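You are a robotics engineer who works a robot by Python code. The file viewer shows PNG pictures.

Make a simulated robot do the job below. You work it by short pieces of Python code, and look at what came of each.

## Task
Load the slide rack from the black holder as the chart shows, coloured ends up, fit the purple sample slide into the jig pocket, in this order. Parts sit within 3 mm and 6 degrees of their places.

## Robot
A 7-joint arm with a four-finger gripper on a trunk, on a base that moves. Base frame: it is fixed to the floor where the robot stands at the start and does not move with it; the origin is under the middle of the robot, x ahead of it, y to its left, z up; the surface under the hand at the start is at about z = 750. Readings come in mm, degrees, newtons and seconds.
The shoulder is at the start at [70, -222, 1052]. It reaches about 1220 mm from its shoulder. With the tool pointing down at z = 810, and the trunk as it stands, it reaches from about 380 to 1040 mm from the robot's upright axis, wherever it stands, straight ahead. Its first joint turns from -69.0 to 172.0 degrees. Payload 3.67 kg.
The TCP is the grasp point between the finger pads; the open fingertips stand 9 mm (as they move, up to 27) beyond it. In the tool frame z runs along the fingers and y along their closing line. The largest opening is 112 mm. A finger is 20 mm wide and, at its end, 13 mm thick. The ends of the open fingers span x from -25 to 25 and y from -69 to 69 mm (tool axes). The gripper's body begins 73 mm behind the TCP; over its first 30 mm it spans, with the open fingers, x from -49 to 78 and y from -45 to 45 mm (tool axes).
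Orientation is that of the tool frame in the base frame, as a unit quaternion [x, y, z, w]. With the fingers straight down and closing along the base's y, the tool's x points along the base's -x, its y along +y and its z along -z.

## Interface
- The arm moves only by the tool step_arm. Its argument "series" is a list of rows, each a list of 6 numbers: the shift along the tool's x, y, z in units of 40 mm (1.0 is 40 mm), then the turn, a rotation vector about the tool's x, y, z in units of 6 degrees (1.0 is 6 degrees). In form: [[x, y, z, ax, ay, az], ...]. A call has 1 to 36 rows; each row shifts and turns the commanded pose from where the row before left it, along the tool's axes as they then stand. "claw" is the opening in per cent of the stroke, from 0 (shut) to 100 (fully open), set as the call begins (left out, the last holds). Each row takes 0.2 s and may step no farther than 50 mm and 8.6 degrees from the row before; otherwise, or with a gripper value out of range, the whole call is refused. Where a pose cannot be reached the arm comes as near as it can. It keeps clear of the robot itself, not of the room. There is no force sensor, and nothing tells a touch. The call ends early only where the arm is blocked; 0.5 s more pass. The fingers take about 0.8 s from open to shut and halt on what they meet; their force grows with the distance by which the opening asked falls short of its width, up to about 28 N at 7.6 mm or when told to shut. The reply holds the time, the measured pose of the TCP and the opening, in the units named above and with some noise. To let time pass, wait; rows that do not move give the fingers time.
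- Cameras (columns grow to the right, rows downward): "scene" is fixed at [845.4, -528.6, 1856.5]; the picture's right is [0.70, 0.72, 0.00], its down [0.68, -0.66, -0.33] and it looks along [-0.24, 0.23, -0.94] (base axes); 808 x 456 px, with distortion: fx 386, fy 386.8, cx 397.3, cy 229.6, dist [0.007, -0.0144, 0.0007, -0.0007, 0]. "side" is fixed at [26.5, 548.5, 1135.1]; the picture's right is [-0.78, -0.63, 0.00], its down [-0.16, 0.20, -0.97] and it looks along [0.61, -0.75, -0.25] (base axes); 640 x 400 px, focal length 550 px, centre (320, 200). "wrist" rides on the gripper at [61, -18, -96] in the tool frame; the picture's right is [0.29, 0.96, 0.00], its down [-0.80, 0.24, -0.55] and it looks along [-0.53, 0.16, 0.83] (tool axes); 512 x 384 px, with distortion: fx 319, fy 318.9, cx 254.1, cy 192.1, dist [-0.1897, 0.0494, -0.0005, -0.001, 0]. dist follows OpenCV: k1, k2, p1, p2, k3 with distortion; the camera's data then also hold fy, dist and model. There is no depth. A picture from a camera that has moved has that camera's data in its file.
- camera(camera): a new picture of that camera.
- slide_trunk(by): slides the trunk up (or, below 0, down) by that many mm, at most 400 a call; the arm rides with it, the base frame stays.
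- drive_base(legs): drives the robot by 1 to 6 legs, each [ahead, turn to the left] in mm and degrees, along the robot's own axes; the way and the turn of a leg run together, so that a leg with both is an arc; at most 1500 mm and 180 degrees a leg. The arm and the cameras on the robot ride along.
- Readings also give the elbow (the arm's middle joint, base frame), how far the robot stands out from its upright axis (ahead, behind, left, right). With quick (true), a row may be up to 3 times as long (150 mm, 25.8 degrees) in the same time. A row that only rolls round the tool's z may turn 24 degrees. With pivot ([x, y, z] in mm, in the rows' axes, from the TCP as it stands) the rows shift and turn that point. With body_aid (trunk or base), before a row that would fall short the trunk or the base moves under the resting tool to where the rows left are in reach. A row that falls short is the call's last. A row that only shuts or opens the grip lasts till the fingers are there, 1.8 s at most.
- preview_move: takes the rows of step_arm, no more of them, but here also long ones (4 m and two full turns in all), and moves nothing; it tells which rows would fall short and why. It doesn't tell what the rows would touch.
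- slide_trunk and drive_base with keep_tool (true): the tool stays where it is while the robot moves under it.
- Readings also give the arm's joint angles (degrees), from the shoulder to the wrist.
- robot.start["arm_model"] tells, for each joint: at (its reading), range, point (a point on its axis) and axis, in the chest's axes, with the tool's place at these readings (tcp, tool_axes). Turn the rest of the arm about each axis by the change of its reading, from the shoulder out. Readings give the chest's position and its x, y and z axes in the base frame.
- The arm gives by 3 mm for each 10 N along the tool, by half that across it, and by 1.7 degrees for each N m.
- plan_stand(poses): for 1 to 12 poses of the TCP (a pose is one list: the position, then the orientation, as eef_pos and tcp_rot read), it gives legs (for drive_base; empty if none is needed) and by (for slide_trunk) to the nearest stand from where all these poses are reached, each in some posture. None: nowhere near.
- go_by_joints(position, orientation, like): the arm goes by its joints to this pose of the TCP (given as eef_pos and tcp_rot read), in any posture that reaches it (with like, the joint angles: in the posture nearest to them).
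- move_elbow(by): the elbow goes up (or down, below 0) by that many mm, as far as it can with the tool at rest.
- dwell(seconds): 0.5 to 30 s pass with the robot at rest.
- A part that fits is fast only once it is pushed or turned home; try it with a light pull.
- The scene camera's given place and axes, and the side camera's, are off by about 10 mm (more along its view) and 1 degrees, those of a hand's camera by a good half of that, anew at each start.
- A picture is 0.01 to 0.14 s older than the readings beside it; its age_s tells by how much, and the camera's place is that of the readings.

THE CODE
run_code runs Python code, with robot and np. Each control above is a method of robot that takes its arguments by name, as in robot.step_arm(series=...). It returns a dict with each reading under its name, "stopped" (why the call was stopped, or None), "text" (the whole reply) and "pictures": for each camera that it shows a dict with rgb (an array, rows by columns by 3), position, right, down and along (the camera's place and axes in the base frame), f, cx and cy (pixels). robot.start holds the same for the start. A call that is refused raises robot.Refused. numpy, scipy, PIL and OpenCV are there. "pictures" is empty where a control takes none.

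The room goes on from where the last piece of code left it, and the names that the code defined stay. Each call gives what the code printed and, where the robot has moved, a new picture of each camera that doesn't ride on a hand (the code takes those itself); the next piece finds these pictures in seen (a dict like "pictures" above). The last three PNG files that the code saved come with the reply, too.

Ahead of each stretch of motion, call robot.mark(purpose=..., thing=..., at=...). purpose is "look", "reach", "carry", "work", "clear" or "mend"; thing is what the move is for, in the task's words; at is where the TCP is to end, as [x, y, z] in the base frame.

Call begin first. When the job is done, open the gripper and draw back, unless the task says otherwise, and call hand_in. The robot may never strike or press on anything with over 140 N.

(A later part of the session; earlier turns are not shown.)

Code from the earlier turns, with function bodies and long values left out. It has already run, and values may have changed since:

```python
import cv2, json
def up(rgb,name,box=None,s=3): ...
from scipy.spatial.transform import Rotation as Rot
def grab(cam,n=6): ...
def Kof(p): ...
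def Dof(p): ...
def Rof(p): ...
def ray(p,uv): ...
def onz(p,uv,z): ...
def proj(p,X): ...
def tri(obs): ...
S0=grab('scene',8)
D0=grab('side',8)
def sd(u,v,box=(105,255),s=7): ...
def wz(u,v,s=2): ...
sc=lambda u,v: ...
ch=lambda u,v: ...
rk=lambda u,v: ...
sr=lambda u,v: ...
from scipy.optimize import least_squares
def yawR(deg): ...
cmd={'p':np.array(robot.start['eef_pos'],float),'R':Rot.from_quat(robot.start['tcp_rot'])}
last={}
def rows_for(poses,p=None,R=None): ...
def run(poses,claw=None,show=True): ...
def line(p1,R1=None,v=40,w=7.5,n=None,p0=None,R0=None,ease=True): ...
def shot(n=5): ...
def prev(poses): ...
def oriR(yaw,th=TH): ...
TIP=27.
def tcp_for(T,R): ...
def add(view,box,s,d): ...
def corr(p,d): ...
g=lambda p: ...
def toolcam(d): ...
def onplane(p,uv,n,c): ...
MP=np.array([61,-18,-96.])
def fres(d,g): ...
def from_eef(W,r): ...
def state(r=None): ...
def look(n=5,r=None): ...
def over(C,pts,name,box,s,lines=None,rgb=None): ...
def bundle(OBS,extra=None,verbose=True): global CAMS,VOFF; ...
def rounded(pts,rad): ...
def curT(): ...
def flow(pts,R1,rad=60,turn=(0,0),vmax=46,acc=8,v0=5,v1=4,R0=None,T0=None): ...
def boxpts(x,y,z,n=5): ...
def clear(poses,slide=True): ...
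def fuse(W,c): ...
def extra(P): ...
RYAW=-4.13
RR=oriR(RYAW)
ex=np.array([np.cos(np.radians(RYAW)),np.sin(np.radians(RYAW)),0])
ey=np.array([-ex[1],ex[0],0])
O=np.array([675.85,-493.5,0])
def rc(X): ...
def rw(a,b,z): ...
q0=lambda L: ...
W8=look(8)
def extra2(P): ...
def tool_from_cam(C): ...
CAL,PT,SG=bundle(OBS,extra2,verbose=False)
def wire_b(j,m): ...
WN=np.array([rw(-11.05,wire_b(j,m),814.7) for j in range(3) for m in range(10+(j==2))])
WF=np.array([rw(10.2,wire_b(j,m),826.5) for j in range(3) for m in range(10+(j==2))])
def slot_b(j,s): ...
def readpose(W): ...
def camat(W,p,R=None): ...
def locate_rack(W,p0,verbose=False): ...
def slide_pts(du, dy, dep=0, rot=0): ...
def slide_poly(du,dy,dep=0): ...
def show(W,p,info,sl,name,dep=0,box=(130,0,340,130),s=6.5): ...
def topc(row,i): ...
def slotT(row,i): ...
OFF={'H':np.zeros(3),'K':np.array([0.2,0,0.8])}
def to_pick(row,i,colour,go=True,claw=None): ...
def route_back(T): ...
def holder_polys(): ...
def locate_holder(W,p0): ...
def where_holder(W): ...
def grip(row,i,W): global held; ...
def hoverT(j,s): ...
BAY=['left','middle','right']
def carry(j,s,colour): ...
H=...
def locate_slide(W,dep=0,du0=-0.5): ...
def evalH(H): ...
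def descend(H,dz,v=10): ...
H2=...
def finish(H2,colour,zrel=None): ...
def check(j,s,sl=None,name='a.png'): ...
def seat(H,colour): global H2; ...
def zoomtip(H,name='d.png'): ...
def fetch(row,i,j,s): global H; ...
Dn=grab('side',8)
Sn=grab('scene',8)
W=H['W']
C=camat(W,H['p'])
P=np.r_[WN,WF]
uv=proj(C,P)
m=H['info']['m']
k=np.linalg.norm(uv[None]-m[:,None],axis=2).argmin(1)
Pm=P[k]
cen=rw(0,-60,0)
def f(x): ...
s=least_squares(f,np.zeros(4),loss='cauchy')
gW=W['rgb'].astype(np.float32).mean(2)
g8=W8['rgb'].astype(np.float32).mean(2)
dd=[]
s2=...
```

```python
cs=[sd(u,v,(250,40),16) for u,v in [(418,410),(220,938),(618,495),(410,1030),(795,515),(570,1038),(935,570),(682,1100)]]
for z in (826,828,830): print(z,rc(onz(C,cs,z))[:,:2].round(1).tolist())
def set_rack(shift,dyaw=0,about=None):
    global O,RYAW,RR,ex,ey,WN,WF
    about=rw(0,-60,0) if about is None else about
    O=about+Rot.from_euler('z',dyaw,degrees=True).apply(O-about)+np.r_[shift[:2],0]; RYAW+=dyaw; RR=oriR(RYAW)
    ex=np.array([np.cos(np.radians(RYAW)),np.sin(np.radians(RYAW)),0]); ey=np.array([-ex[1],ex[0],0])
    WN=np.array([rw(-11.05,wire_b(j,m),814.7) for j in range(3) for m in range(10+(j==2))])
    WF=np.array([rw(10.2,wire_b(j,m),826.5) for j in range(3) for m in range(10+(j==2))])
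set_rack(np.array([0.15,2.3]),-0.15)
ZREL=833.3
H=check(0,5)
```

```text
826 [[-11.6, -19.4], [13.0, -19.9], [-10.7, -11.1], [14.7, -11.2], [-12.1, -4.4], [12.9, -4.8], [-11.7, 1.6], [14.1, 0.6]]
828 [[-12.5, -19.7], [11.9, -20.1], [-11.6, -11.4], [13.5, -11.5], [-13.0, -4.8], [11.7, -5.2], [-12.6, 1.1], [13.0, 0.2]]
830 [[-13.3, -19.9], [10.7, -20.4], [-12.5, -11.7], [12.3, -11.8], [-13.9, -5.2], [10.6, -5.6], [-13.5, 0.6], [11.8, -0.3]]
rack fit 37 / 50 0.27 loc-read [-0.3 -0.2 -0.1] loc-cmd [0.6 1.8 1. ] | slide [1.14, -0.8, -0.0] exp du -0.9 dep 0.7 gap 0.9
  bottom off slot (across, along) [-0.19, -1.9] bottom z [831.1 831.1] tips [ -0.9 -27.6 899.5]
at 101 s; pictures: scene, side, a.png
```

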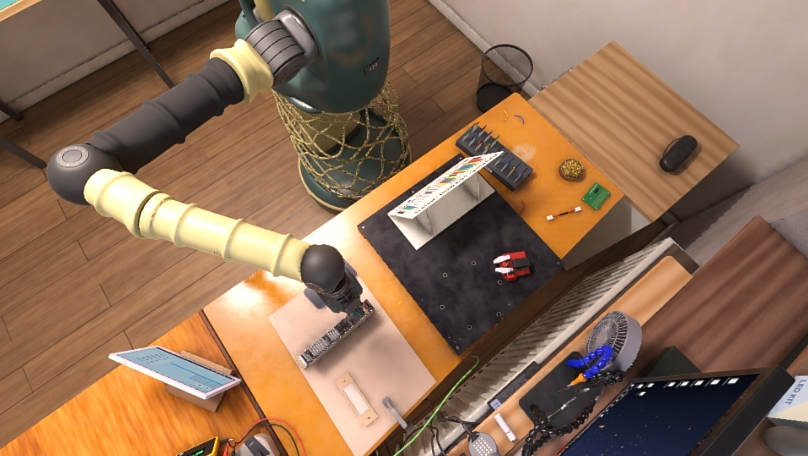

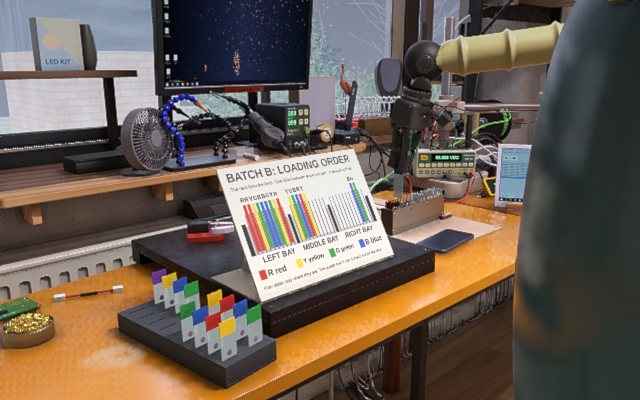

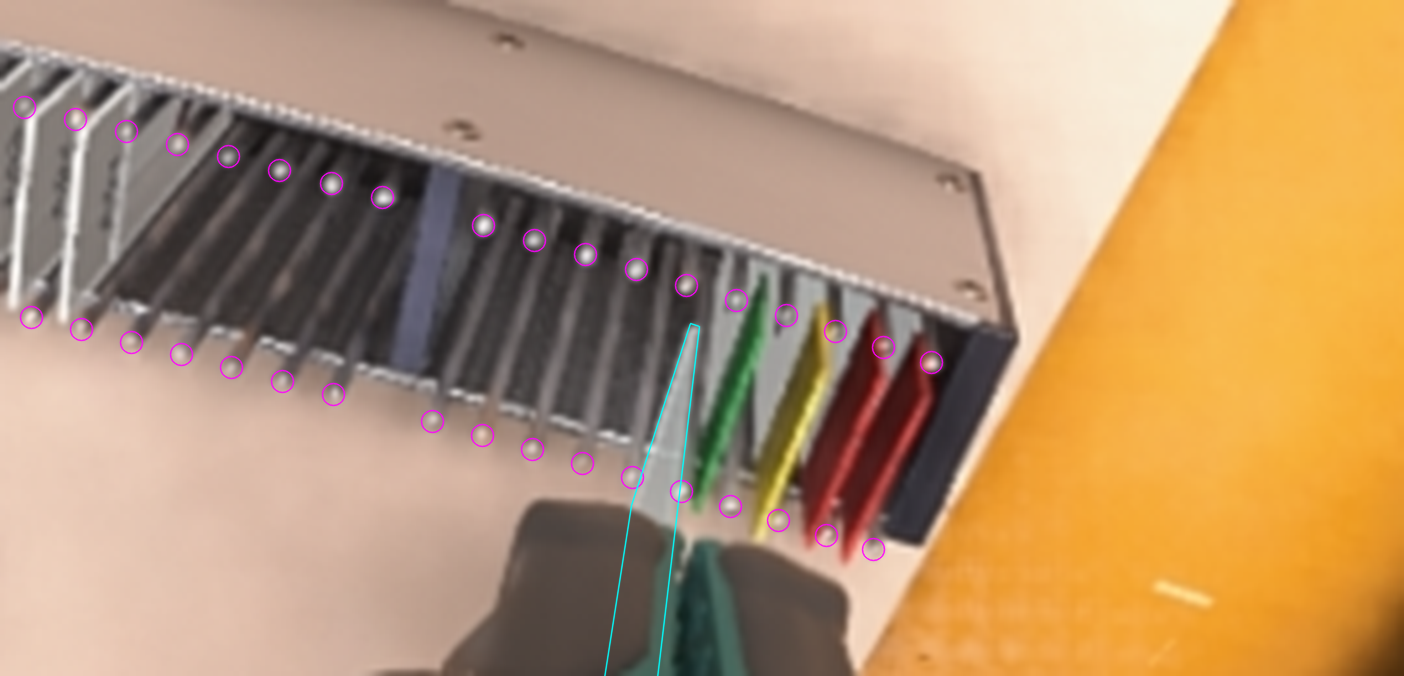

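```python
ZREL=834.2
def hoverT(j,s): return rw(-0.7,slot_b(j,s)-0.1,900.0)
def finish(H2,colour,zrel=None):
    global Wd,Wr
    zrel=zrel or ZREL
    H2=dict(H2); H2['err']=np.array([H2['err'][0]*0.5,H2['err'][1]*0.3]); j,s=H2['j'],H2['s']
    r=descend(H2,H2['tip'][2]-zrel+0.1,v=14)
    W=Wd=look(4); p,info=locate_rack(W,readpose(W)); tip=rc(p+W['Rtool'].apply([0,0,TIP]))[0]
    print('down: tips',tip.round(1),'slot',round(slot_b(j,s),1),'fit',info['n'],'/',info['of'],'loc-cmd',(p-cmd['p']).round(1),'gap',W['gap'],r['stopped'])
    if r['stopped'] or tip[2]-zrel>2.5 or tip[2]-zrel<-1.5 or abs(tip[1]-slot_b(j,s))>2.3: 
        show(W,p,info,None,'c.png',box=(100,0,400,200),s=4.5); return False
    robot.mark(purpose='clear',thing=f'{colour} slide in {BAY[j]} bay slot {s}',at=cmd['p'].round(1).tolist())
    run([(cmd['p'].copy(),cmd['R'])],claw=10,show=False)
    W=Wr=look(3); up(W['rgb'],'c.png',(150,40,360,190),4); p2,_=locate_rack(W,p); print('released, gap',W['gap'],'hand vs rack moved',(p2-p).round(1)); return True
OFF['K']=np.array([0.7,1.4,0.8]); OFF['H']=np.array([0.2,0,-0.6])
if seat(H,'blue'): fetch('R',6,0,6)
```

```text
rack fit 32 / 43 0.35 loc-read [-0.5  0.5 -0.8] loc-cmd [0.5 0.7 1. ] | slide [0.91, -0.9, 0.1] exp du -0.9 dep 0.7 gap 0.9
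  bottom off slot (across, along) [-0.2, -1.38] bottom z [808.6 808.5] tips [ -0.8 -27.1 876.9]
down: tips [ -1.5 -26.5 835.7] slot -25.9 fit 18 / 30 loc-cmd [-0.3  0.9  2.5] gap 0.9 None
released, gap 10.7 hand vs rack moved [ 0.3  0.1 -0.5]
22 rows, clearance 36 every row is in reach
t 111.6 pos [663.6, 104.4, 865.9] err [-2.   1.4 -0.9] rot [-0.14, 0.03, 0.04] gap 10.7 stop None j [131.9, -3.0, 43.5, 98.9, -47.7, -61.7, 157.2]
hover: read-cmd [-0.9  1.2 -0.6] gap 10.7
at slide: off by [ 0.2 -0.5  0.4] (302, 0.7)
gripped: off by [ 0.4 -0.6  0.1] (317, 0.69) gap 1.2
23 rows, clearance 38 every row is in reach
t 120.3 pos [666.6, -523.7, 926.8] err [0.8 0.6 1.4] rot [-0.14, 0.44, -0.13] gap 1.2 stop None j [152.5, 72.9, 27.5, 111.1, -84.1, -72.3, 34.3]
rack fit 38 / 53 0.23 loc-read [-0.2 -0.4  0.2] loc-cmd [0.7 0.5 1.7] | slide [1.06, 0.1, -0.2] exp du 0.1 dep 0.3 gap 1.2
  bottom off slot (across, along) [-1.09, -1.18] bottom z [832.9 832.8] tips [ -0.7 -33.2 900.9]
elbow [174.8, -716.2, 1187.5]
at 121 s; pictures: scene, side, c.png, a.png, d.png
```

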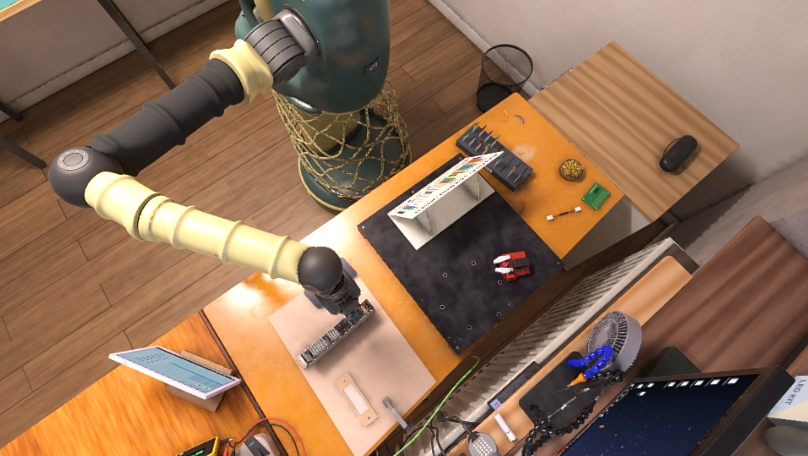

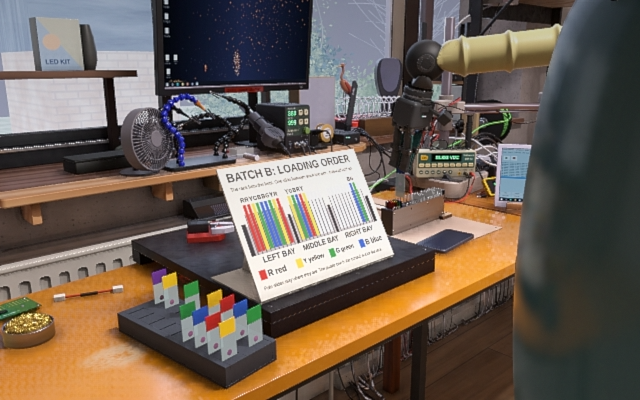

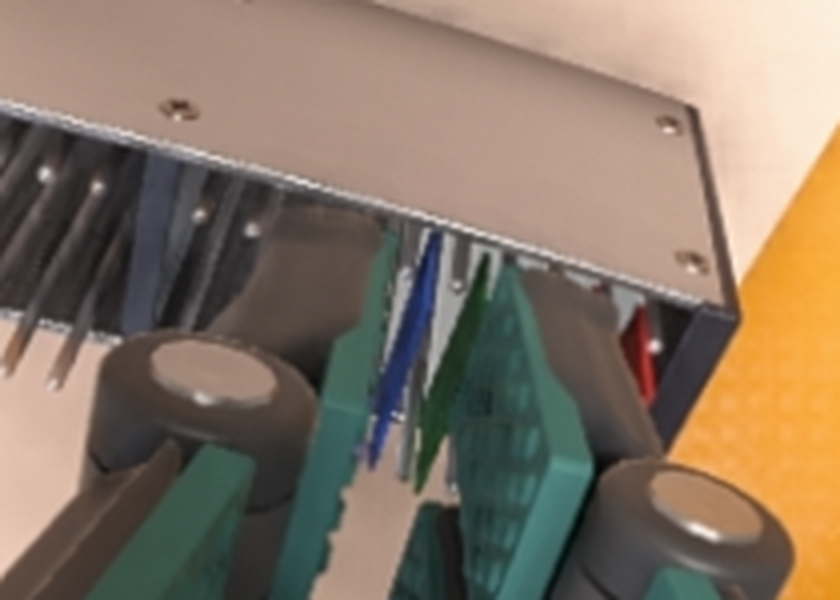

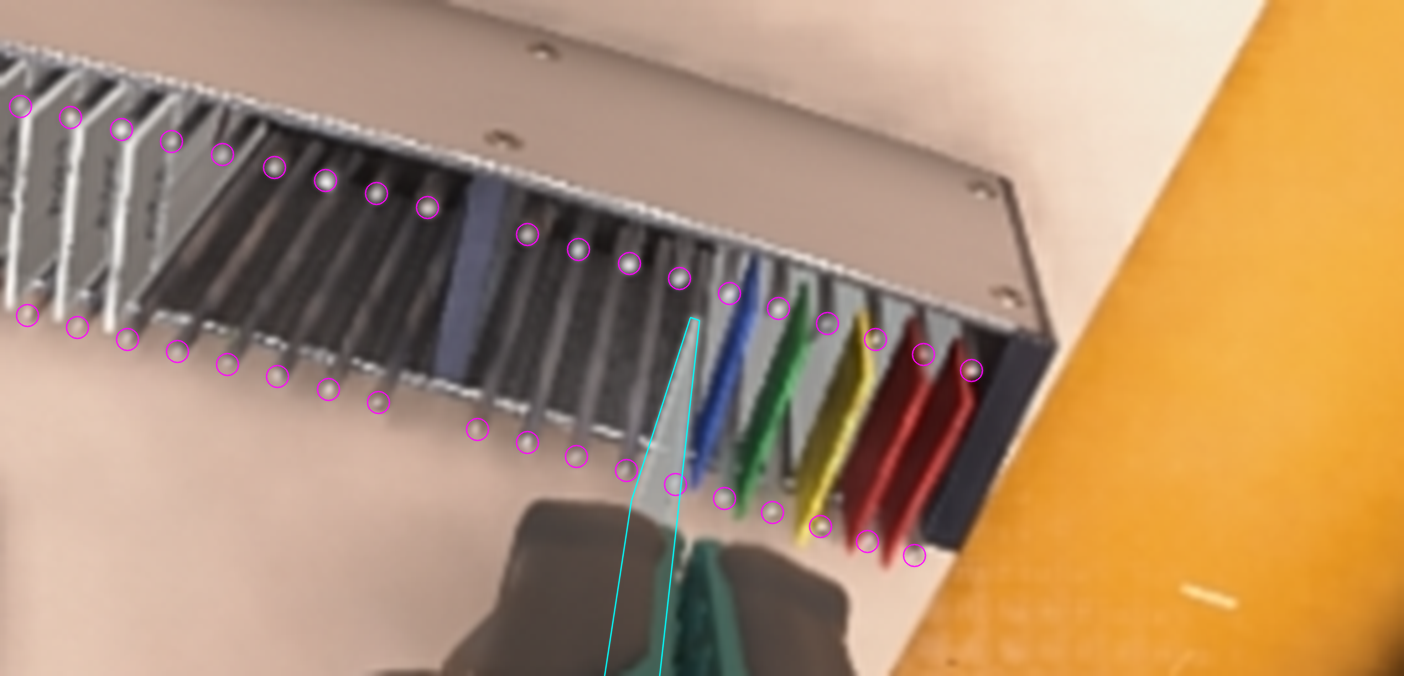

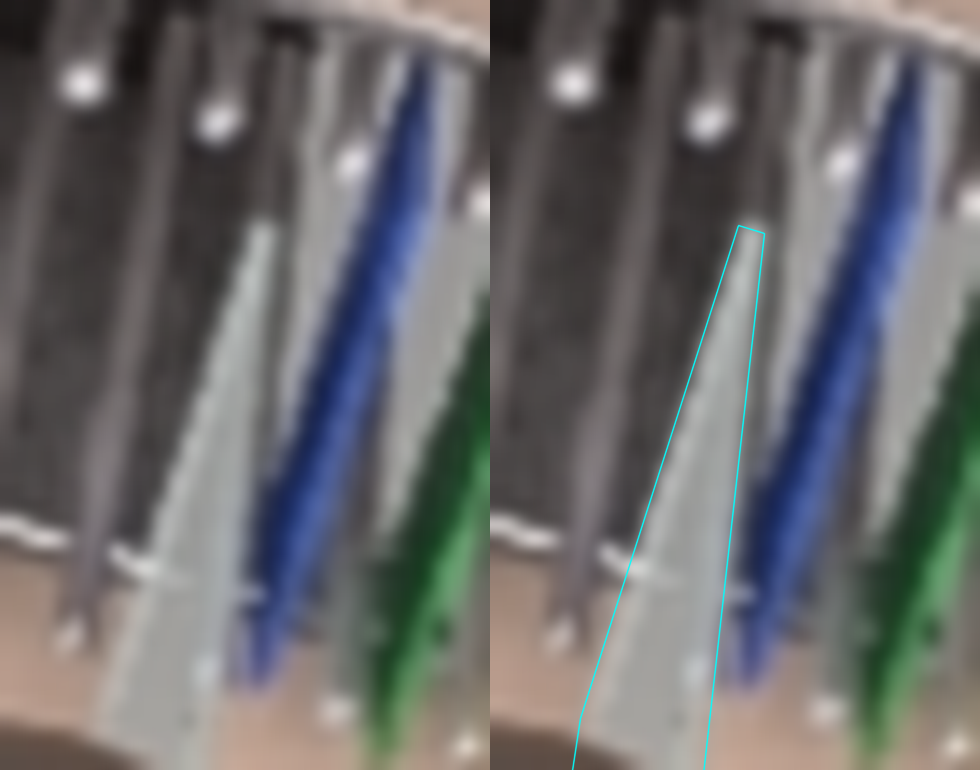

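```python
OFF['K']=np.array([0.6,0.7,1.2]); OFF['H']=np.array([0.0,0.2,-0.6])
def seat(H,colour):
    global H2
    H=dict(H); H['err']=H['err']+[-0.1,-0.1]
    r=descend(H,H['tip'][2]-877,v=9); H2=check(H['j'],H['s'],H['sl'])
    if r['stopped'] or abs(H2['err'][0])>1.4 or abs(H2['err'][1])>1.6 or abs(H2['tip'][2]-877)>2.2 or abs(H2['sl2'][2]-H['sl'][2])>0.7: print('HOLD'); return False
    return finish(H2,colour)
if seat(H,'blue'): fetch('R',5,0,7)
```

```text
rack fit 28 / 45 0.34 loc-read [-0.7 -0.3 -0.1] loc-cmd [0.2 1.1 1.1] | slide [0.98, 0.1, -0.2] exp du 0.1 dep 0.3 gap 1.2
  bottom off slot (across, along) [-0.56, 0.49] bottom z [808.4 808.3] tips [ -0.1 -31.5 876.4]
down: tips [  0.4 -31.6 833.3] slot -32.2 fit 19 / 30 loc-cmd [0.5 0.9 0.3] gap 1.2 None
released, gap 10.8 hand vs rack moved [ 0.3  0.1 -0.1]
23 rows, clearance 31 every row is in reach
t 131.3 pos [640.0, 102.2, 866.9] err [ 0.1 -0.4  0.1] rot [-0.22, -0.05, 0.05] gap 10.8 stop None j [134.0, -3.7, 43.1, 102.3, -46.6, -59.5, 158.5]
hover: read-cmd [-0.1 -0.6 -0. ] gap 10.8
at slide: off by [ 0.4 -0.3 -0.1] (439, 0.66)
gripped: off by [ 0.5 -0.4 -0.1] (456, 0.65) gap 1.2
24 rows, clearance 35 every row is in reach
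t 140.3 pos [666.2, -530.1, 926.8] err [ 0.7 -0.1  1.8] rot [-0.16, -0.24, -0.12] gap 1.2 stop None j [154.4, 73.1, 25.6, 111.0, -84.1, -71.9, 33.7]
rack fit 44 / 54 0.23 loc-read [-0.5 -0.2 -0.5] loc-cmd [ 0.1 -0.3  1.1] | slide [1.13, 0.2, -0.2] exp du -0.1 dep 0.1 gap 1.2
  bottom off slot (across, along) [-0.94, -1.53] bottom z [832.2 832.2] tips [ -1.  -39.9 899.9]
elbow [169.3, -715.8, 1184.3]
at 141 s; pictures: scene, side, c.png, a.png, d.png
```

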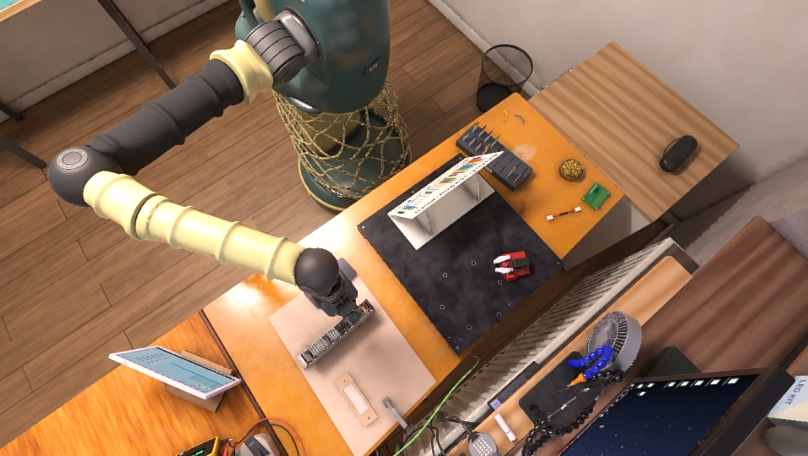

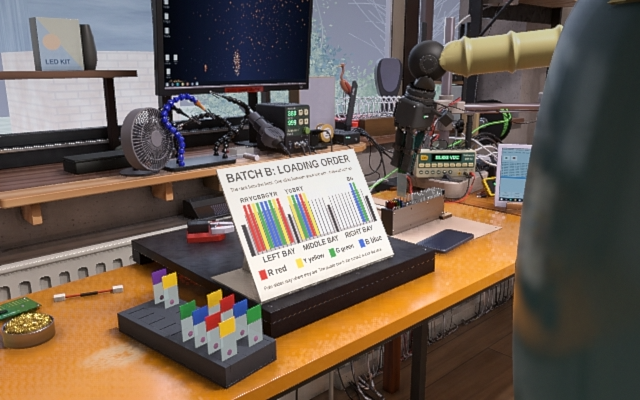

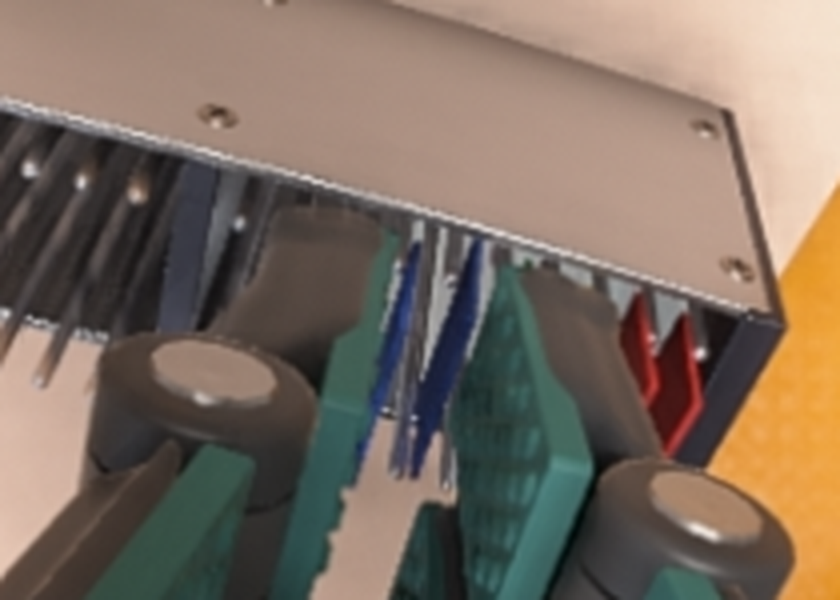

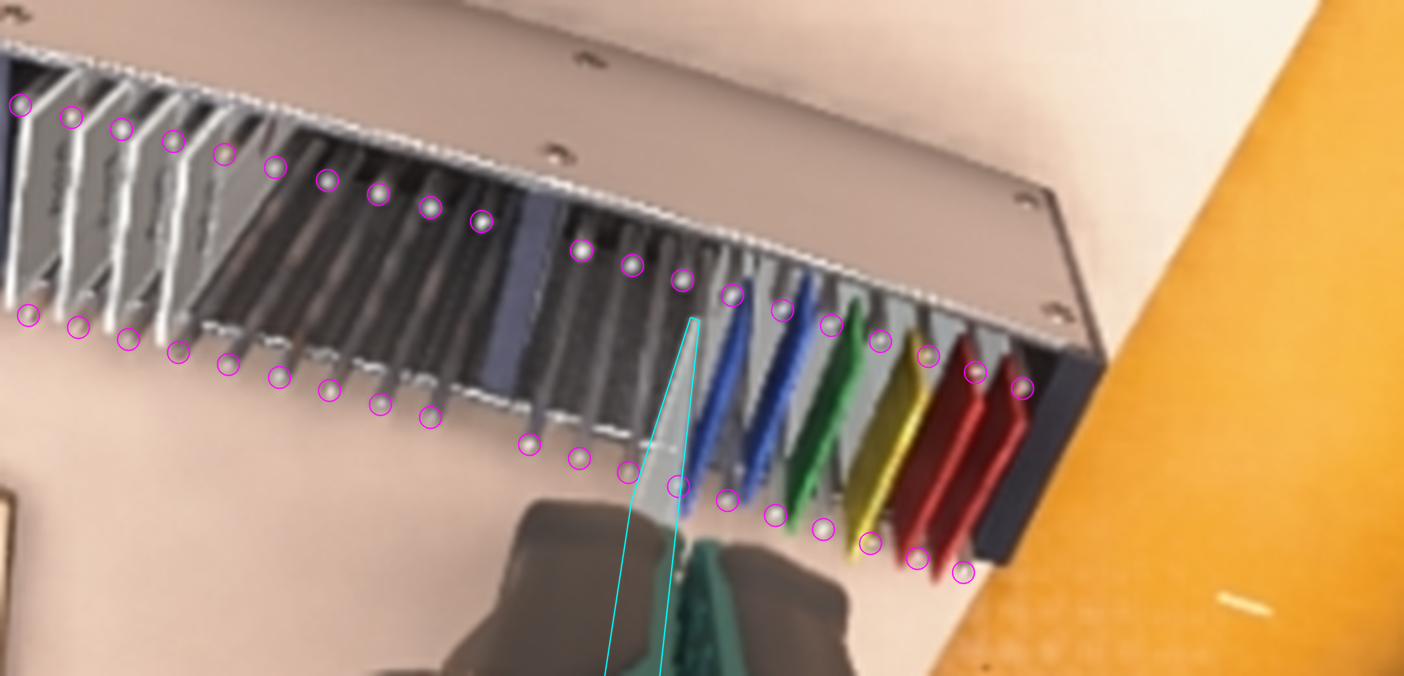

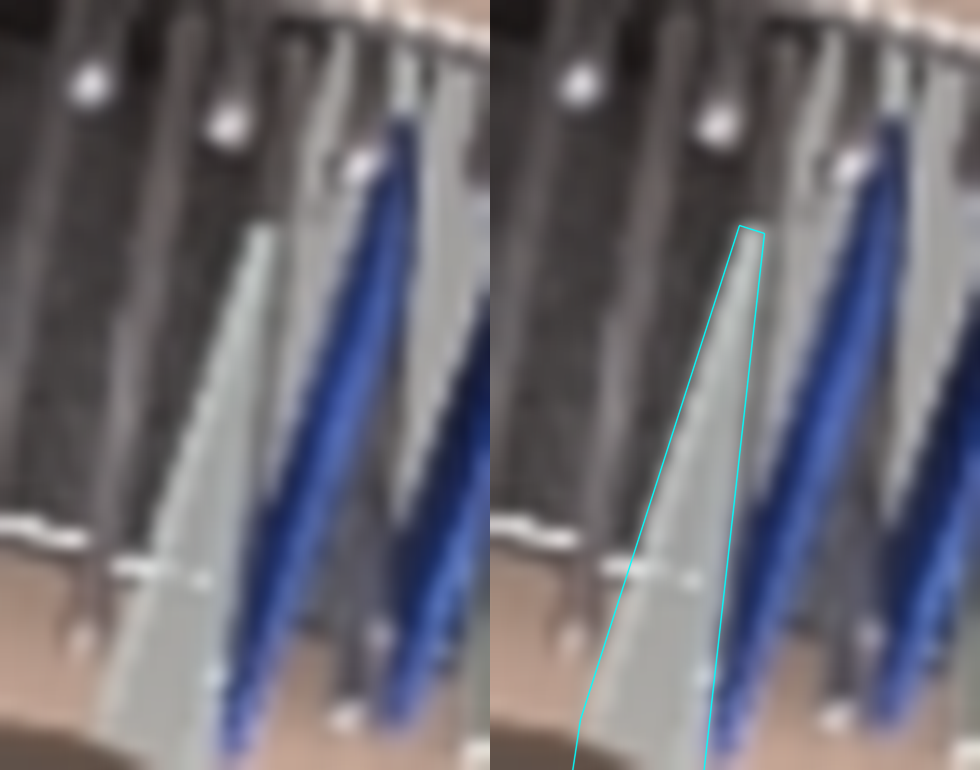

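```python
OFF['K']=np.array([0.2,0.2,1.2]); OFF['H']=np.array([0.0,0.0,-0.4])
H['err']=H['err']*[0.9,0.85]
if seat(H,'green'): fetch('R',7,0,8)
```

```text
rack fit 29 / 46 0.24 loc-read [-0.1  0.5 -0.8] loc-cmd [0.3 0.3 0.1] | slide [1.15, 0.2, -0.2] exp du -0.1 dep 0.1 gap 1.2
  bottom off slot (across, along) [0.25, 0.5] bottom z [808.2 808.3] tips [  0.1 -37.8 876. ]
down: tips [  0.2 -38.4 834.3] slot -38.6 fit 17 / 32 loc-cmd [ 0.4 -0.3  0.3] gap 1.2 None
released, gap 10.9 hand vs rack moved [0.1 0.8 0.7]
22 rows, clearance 41 every row is in reach
t 150.4 pos [691.4, 102.9, 866.9] err [-0.3 -0.2  0.3] rot [-0.13, -0.1, 0.3] gap 10.9 stop None j [129.8, -2.5, 43.6, 95.3, -48.8, -63.3, 155.5]
hover: read-cmd [-0.  -0.6 -0.4] gap 10.9
at slide: off by [-0.3  1.  -0.1] (241, 0.77)
gripped: off by [-0.5 -0.9  0.5] (257, 0.76) gap 1.3
23 rows, clearance 45 every row is in reach
t 159.3 pos [667.0, -535.3, 927.3] err [1.6 0.6 2.3] rot [-0.05, -0.02, 0.0] gap 1.3 stop None j [152.7, 74.4, 28.0, 110.5, -84.7, -73.3, 33.0]
rack fit 40 / 56 0.31 loc-read [-0.9  0.1 -0.6] loc-cmd [0.1 0.7 1.8] | slide [1.05, 0.1, -0.2] exp du 0.4 dep 0.7 gap 1.3
  bottom off slot (across, along) [-0.85, 0.15] bottom z [832.2 832.2] tips [ -0.9 -44.7 900.6]
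elbow [171.4, -720.5, 1177.2]
at 160 s; pictures: scene, side, c.png, a.png, d.png
```

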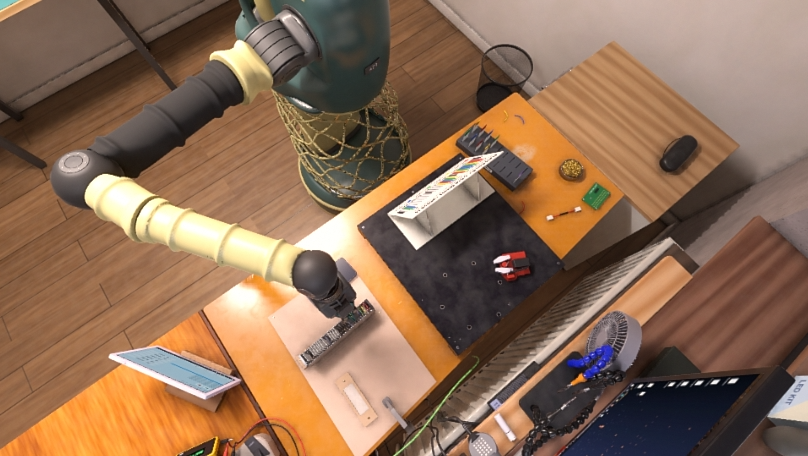

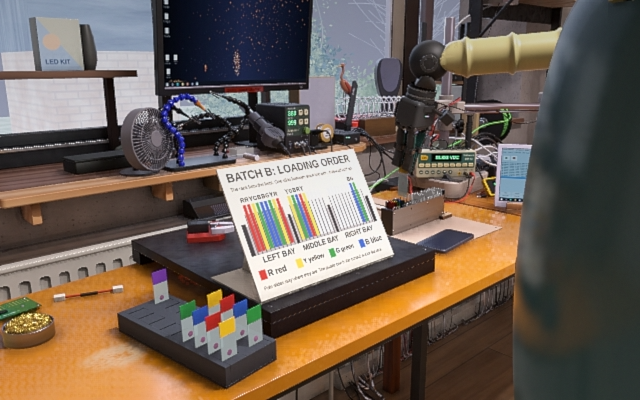

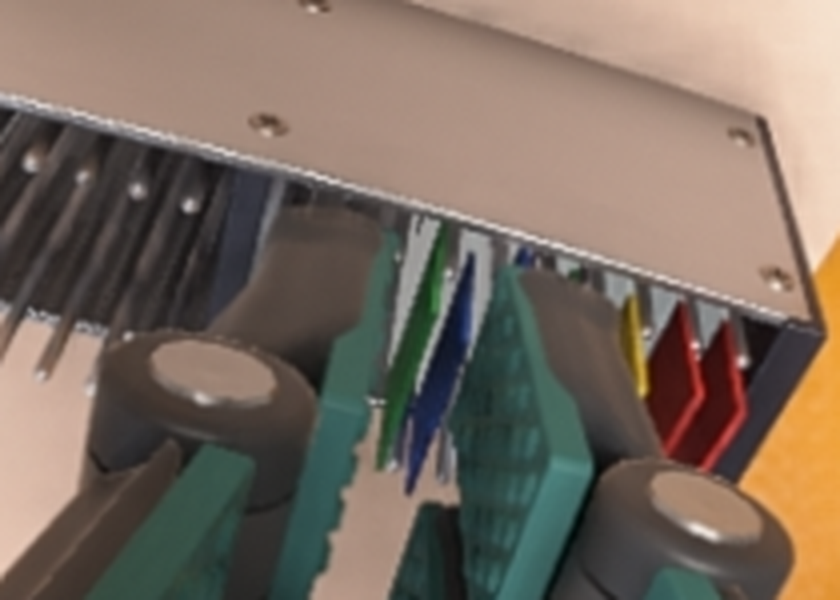

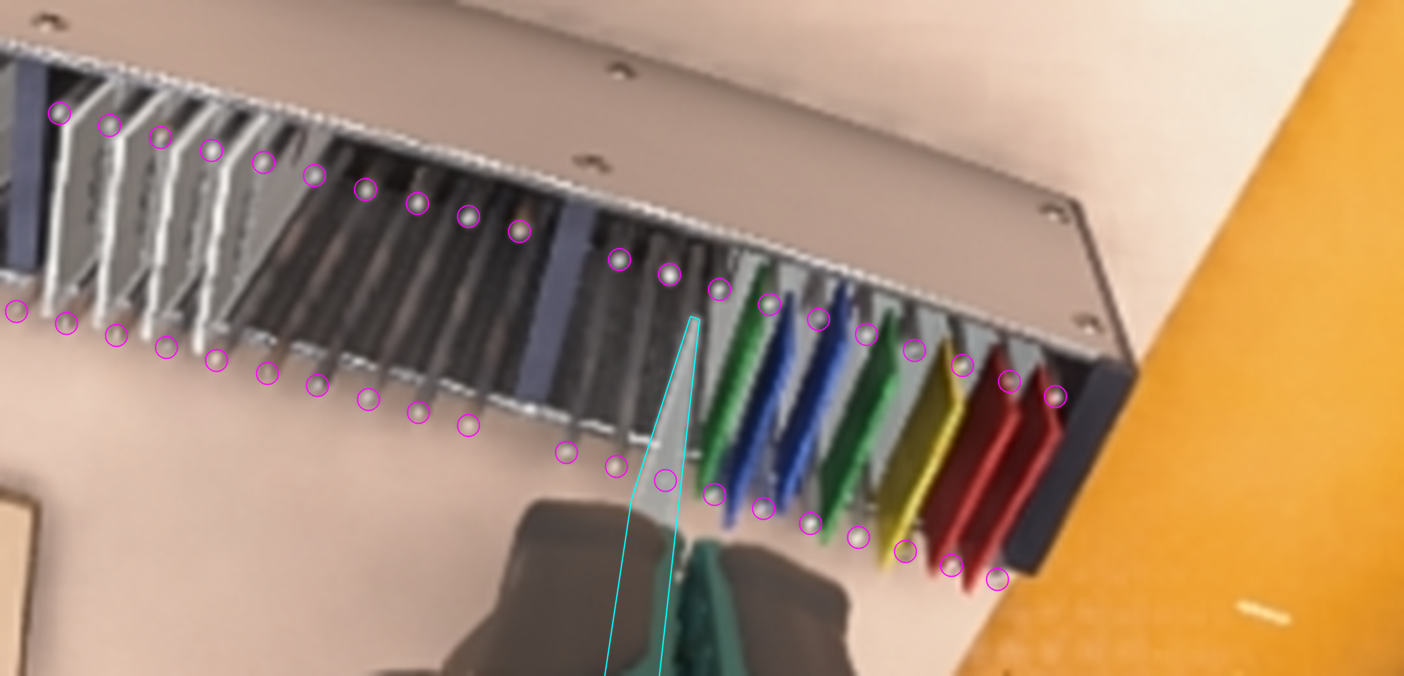

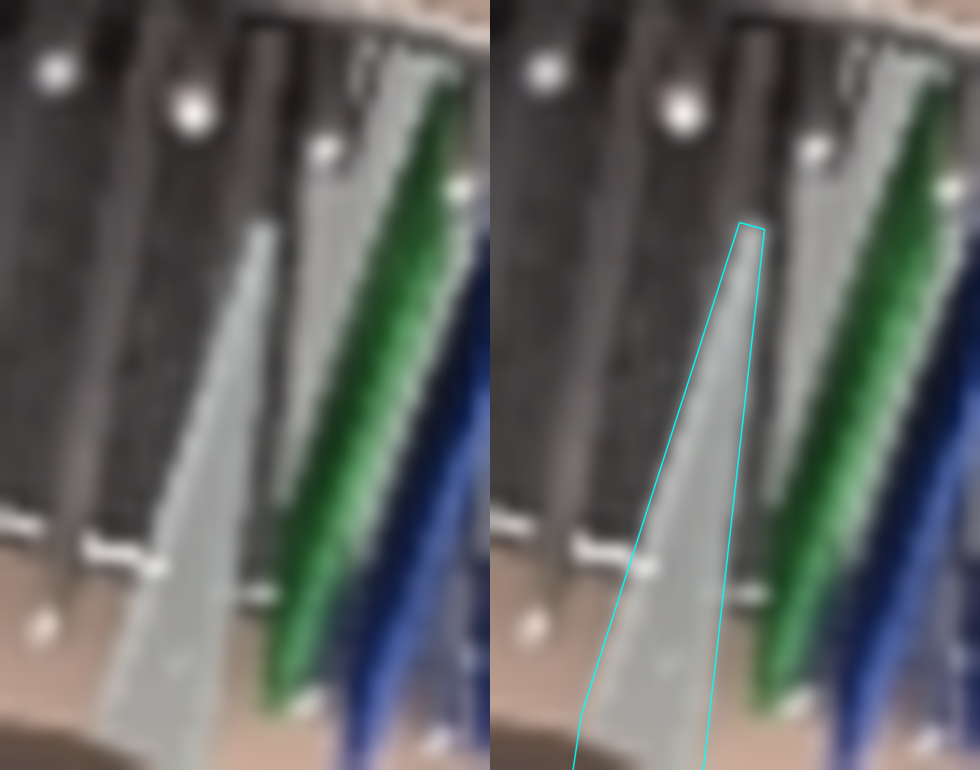

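```python
OFF['K']=np.array([0.0,0.3,1.4])
if seat(H,'yellow'): fetch('R',2,0,9)
```

```text
rack fit 29 / 48 0.46 loc-read [-0.1  0.  -0.9] loc-cmd [0.1 0.3 1. ] | slide [1.09, -0.1, -0.15] exp du 0.4 dep 0.7 gap 1.3
  bottom off slot (across, along) [0.02, -0.2] bottom z [807.9 807.8] tips [  0.1 -45.  876.2]
down: tips [ -0.6 -45.3 833. ] slot -45.0 fit 20 / 33 loc-cmd [-0.6  0.2 -0. ] gap 1.3 None
released, gap 10.8 hand vs rack moved [ 0.2 -0.7  0.3]
22 rows, clearance 38 every row is in reach
t 169.6 pos [562.3, 101.7, 867.5] err [ 0.  -0.7  0.9] rot [-0.21, 0.1, -0.05] gap 10.8 stop None j [142.6, -8.6, 41.1, 111.8, -38.6, -51.0, 158.9]
hover: read-cmd [-0.2 -0.5  0.2] gap 10.8
at slide: off by [ 0.5 -0.1 -0.7] (475, 0.67)
gripped: off by [0.7 0.8 1. ] (486, 0.66) gap 1.2
24 rows, clearance 41 every row is in reach
t 178.1 pos [665.7, -542.5, 924.8] err [ 0.6 -0.2  0. ] rot [-0.15, 0.1, -0.13] gap 1.2 stop None j [149.4, 76.3, 32.4, 110.0, -86.1, -75.3, 32.3]
rack fit 41 / 56 0.29 loc-read [-0.7  0.2  0.5] loc-cmd [ 0.3 -0.4  0.2] | slide [1.11, -0.4, -0.0] exp du -1.3 dep 1.2 gap 1.2
  bottom off slot (across, along) [-0.32, -1.03] bottom z [829.9 829.8] tips [ -0.5 -52.2 898.7]
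elbow [169.8, -721.7, 1158.4]
at 179 s; pictures: scene, side, c.png, a.png, d.png
```

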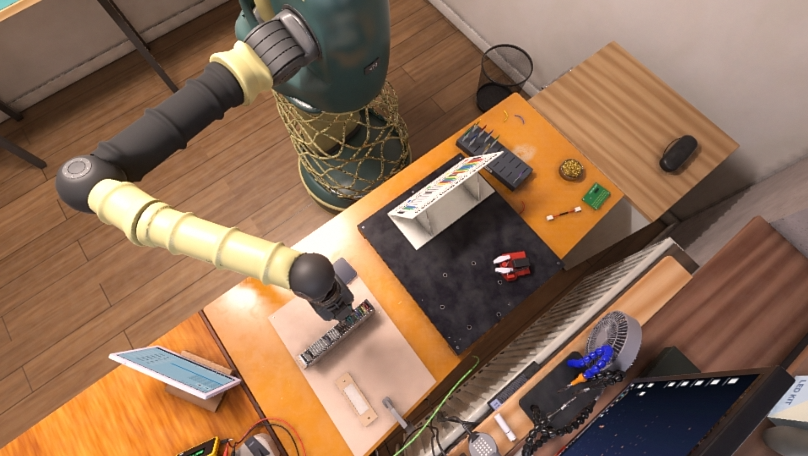

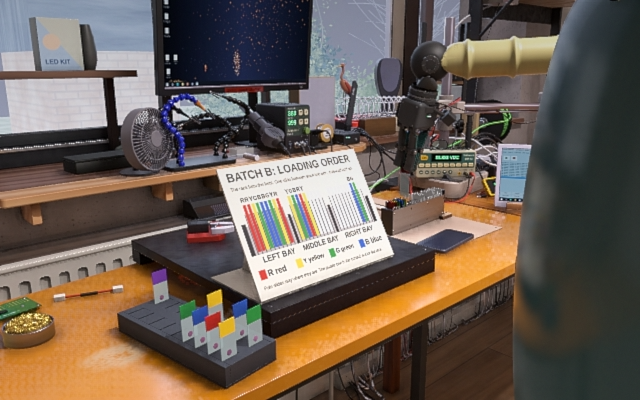

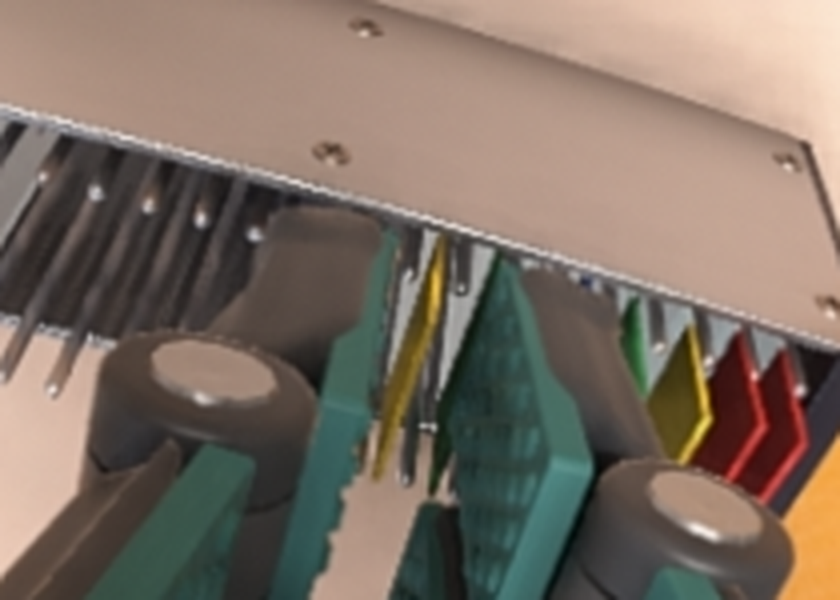

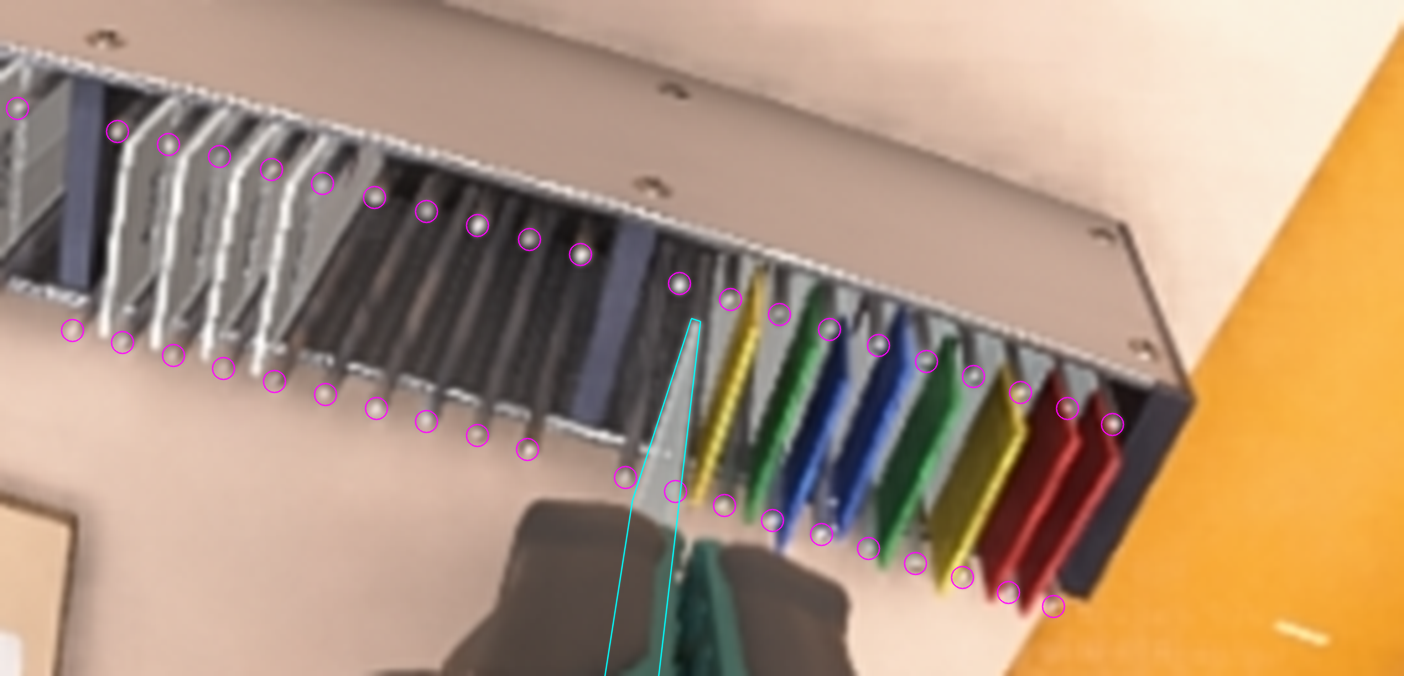

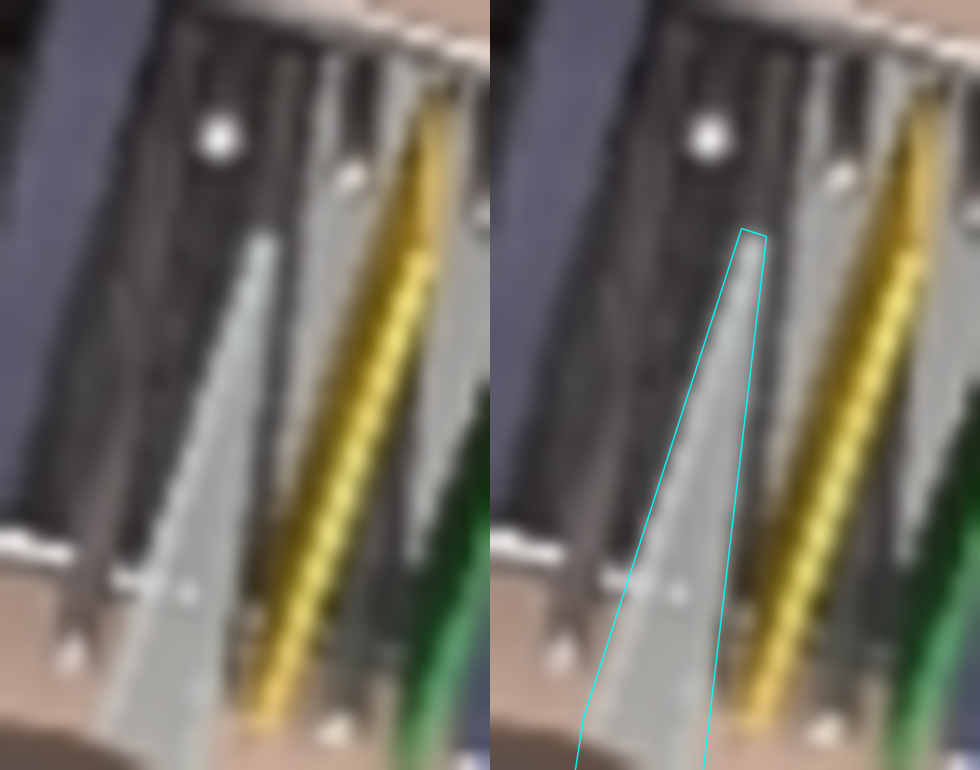

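```python
OFF['K']=np.array([0.1,0.0,0.6]); ZREL=834.6
H['err']=H['err']*[0.9,0.85]
if seat(H,'red'): fetch('R',3,1,1)
```

```text
rack fit 35 / 51 0.39 loc-read [-1.1  0.5 -0.3] loc-cmd [ 0.1  0.4 -0.3] | slide [1.08, -0.5, -0.05] exp du -1.3 dep 1.2 gap 1.2
  bottom off slot (across, along) [-0.08, 0.64] bottom z [807.6 807.5] tips [ -0.3 -50.5 876.5]
down: tips [ -0.6 -51.7 833.9] slot -51.4 fit 17 / 34 loc-cmd [-0.3 -0.6 -0.9] gap 1.2 None
released, gap 10.8 hand vs rack moved [ 0.1  0.  -0.1]
23 rows, clearance 39 every row is in reach
t 188.6 pos [588.8, 101.8, 866.0] err [ 0.6 -0.8 -0.6] rot [-0.14, 0.03, 0.04] gap 10.8 stop None j [139.6, -6.6, 41.5, 109.0, -41.7, -53.5, 159.3]
hover: read-cmd [ 0.7 -1.3 -1. ] gap 10.8
at slide: off by [-0.1 -0.1  0.1] (555, 0.67)
gripped: off by [ 0.  -0.2 -0.1] (575, 0.66) gap 1.2
24 rows, clearance 41 every row is in reach
t 197.5 pos [663.5, -559.8, 927.9] err [-0.1  1.1  2.3] rot [-0.16, 0.21, -0.01] gap 1.2 stop None j [147.4, 78.6, 36.0, 109.0, -87.2, -77.8, 30.4]
rack fit 43 / 61 0.3 loc-read [-0.5  0.5 -1. ] loc-cmd [-0.7  1.1  0.6] | slide [1.23, -0.4, -0.05] exp du -0.3 dep 0.1 gap 1.2
  bottom off slot (across, along) [-1.43, 0.58] bottom z [832.3 832.2] tips [ -1.7 -69.5 900. ]
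elbow [161.1, -726.1, 1139.0]
at 198 s; pictures: scene, side, c.png, a.png, d.png
```

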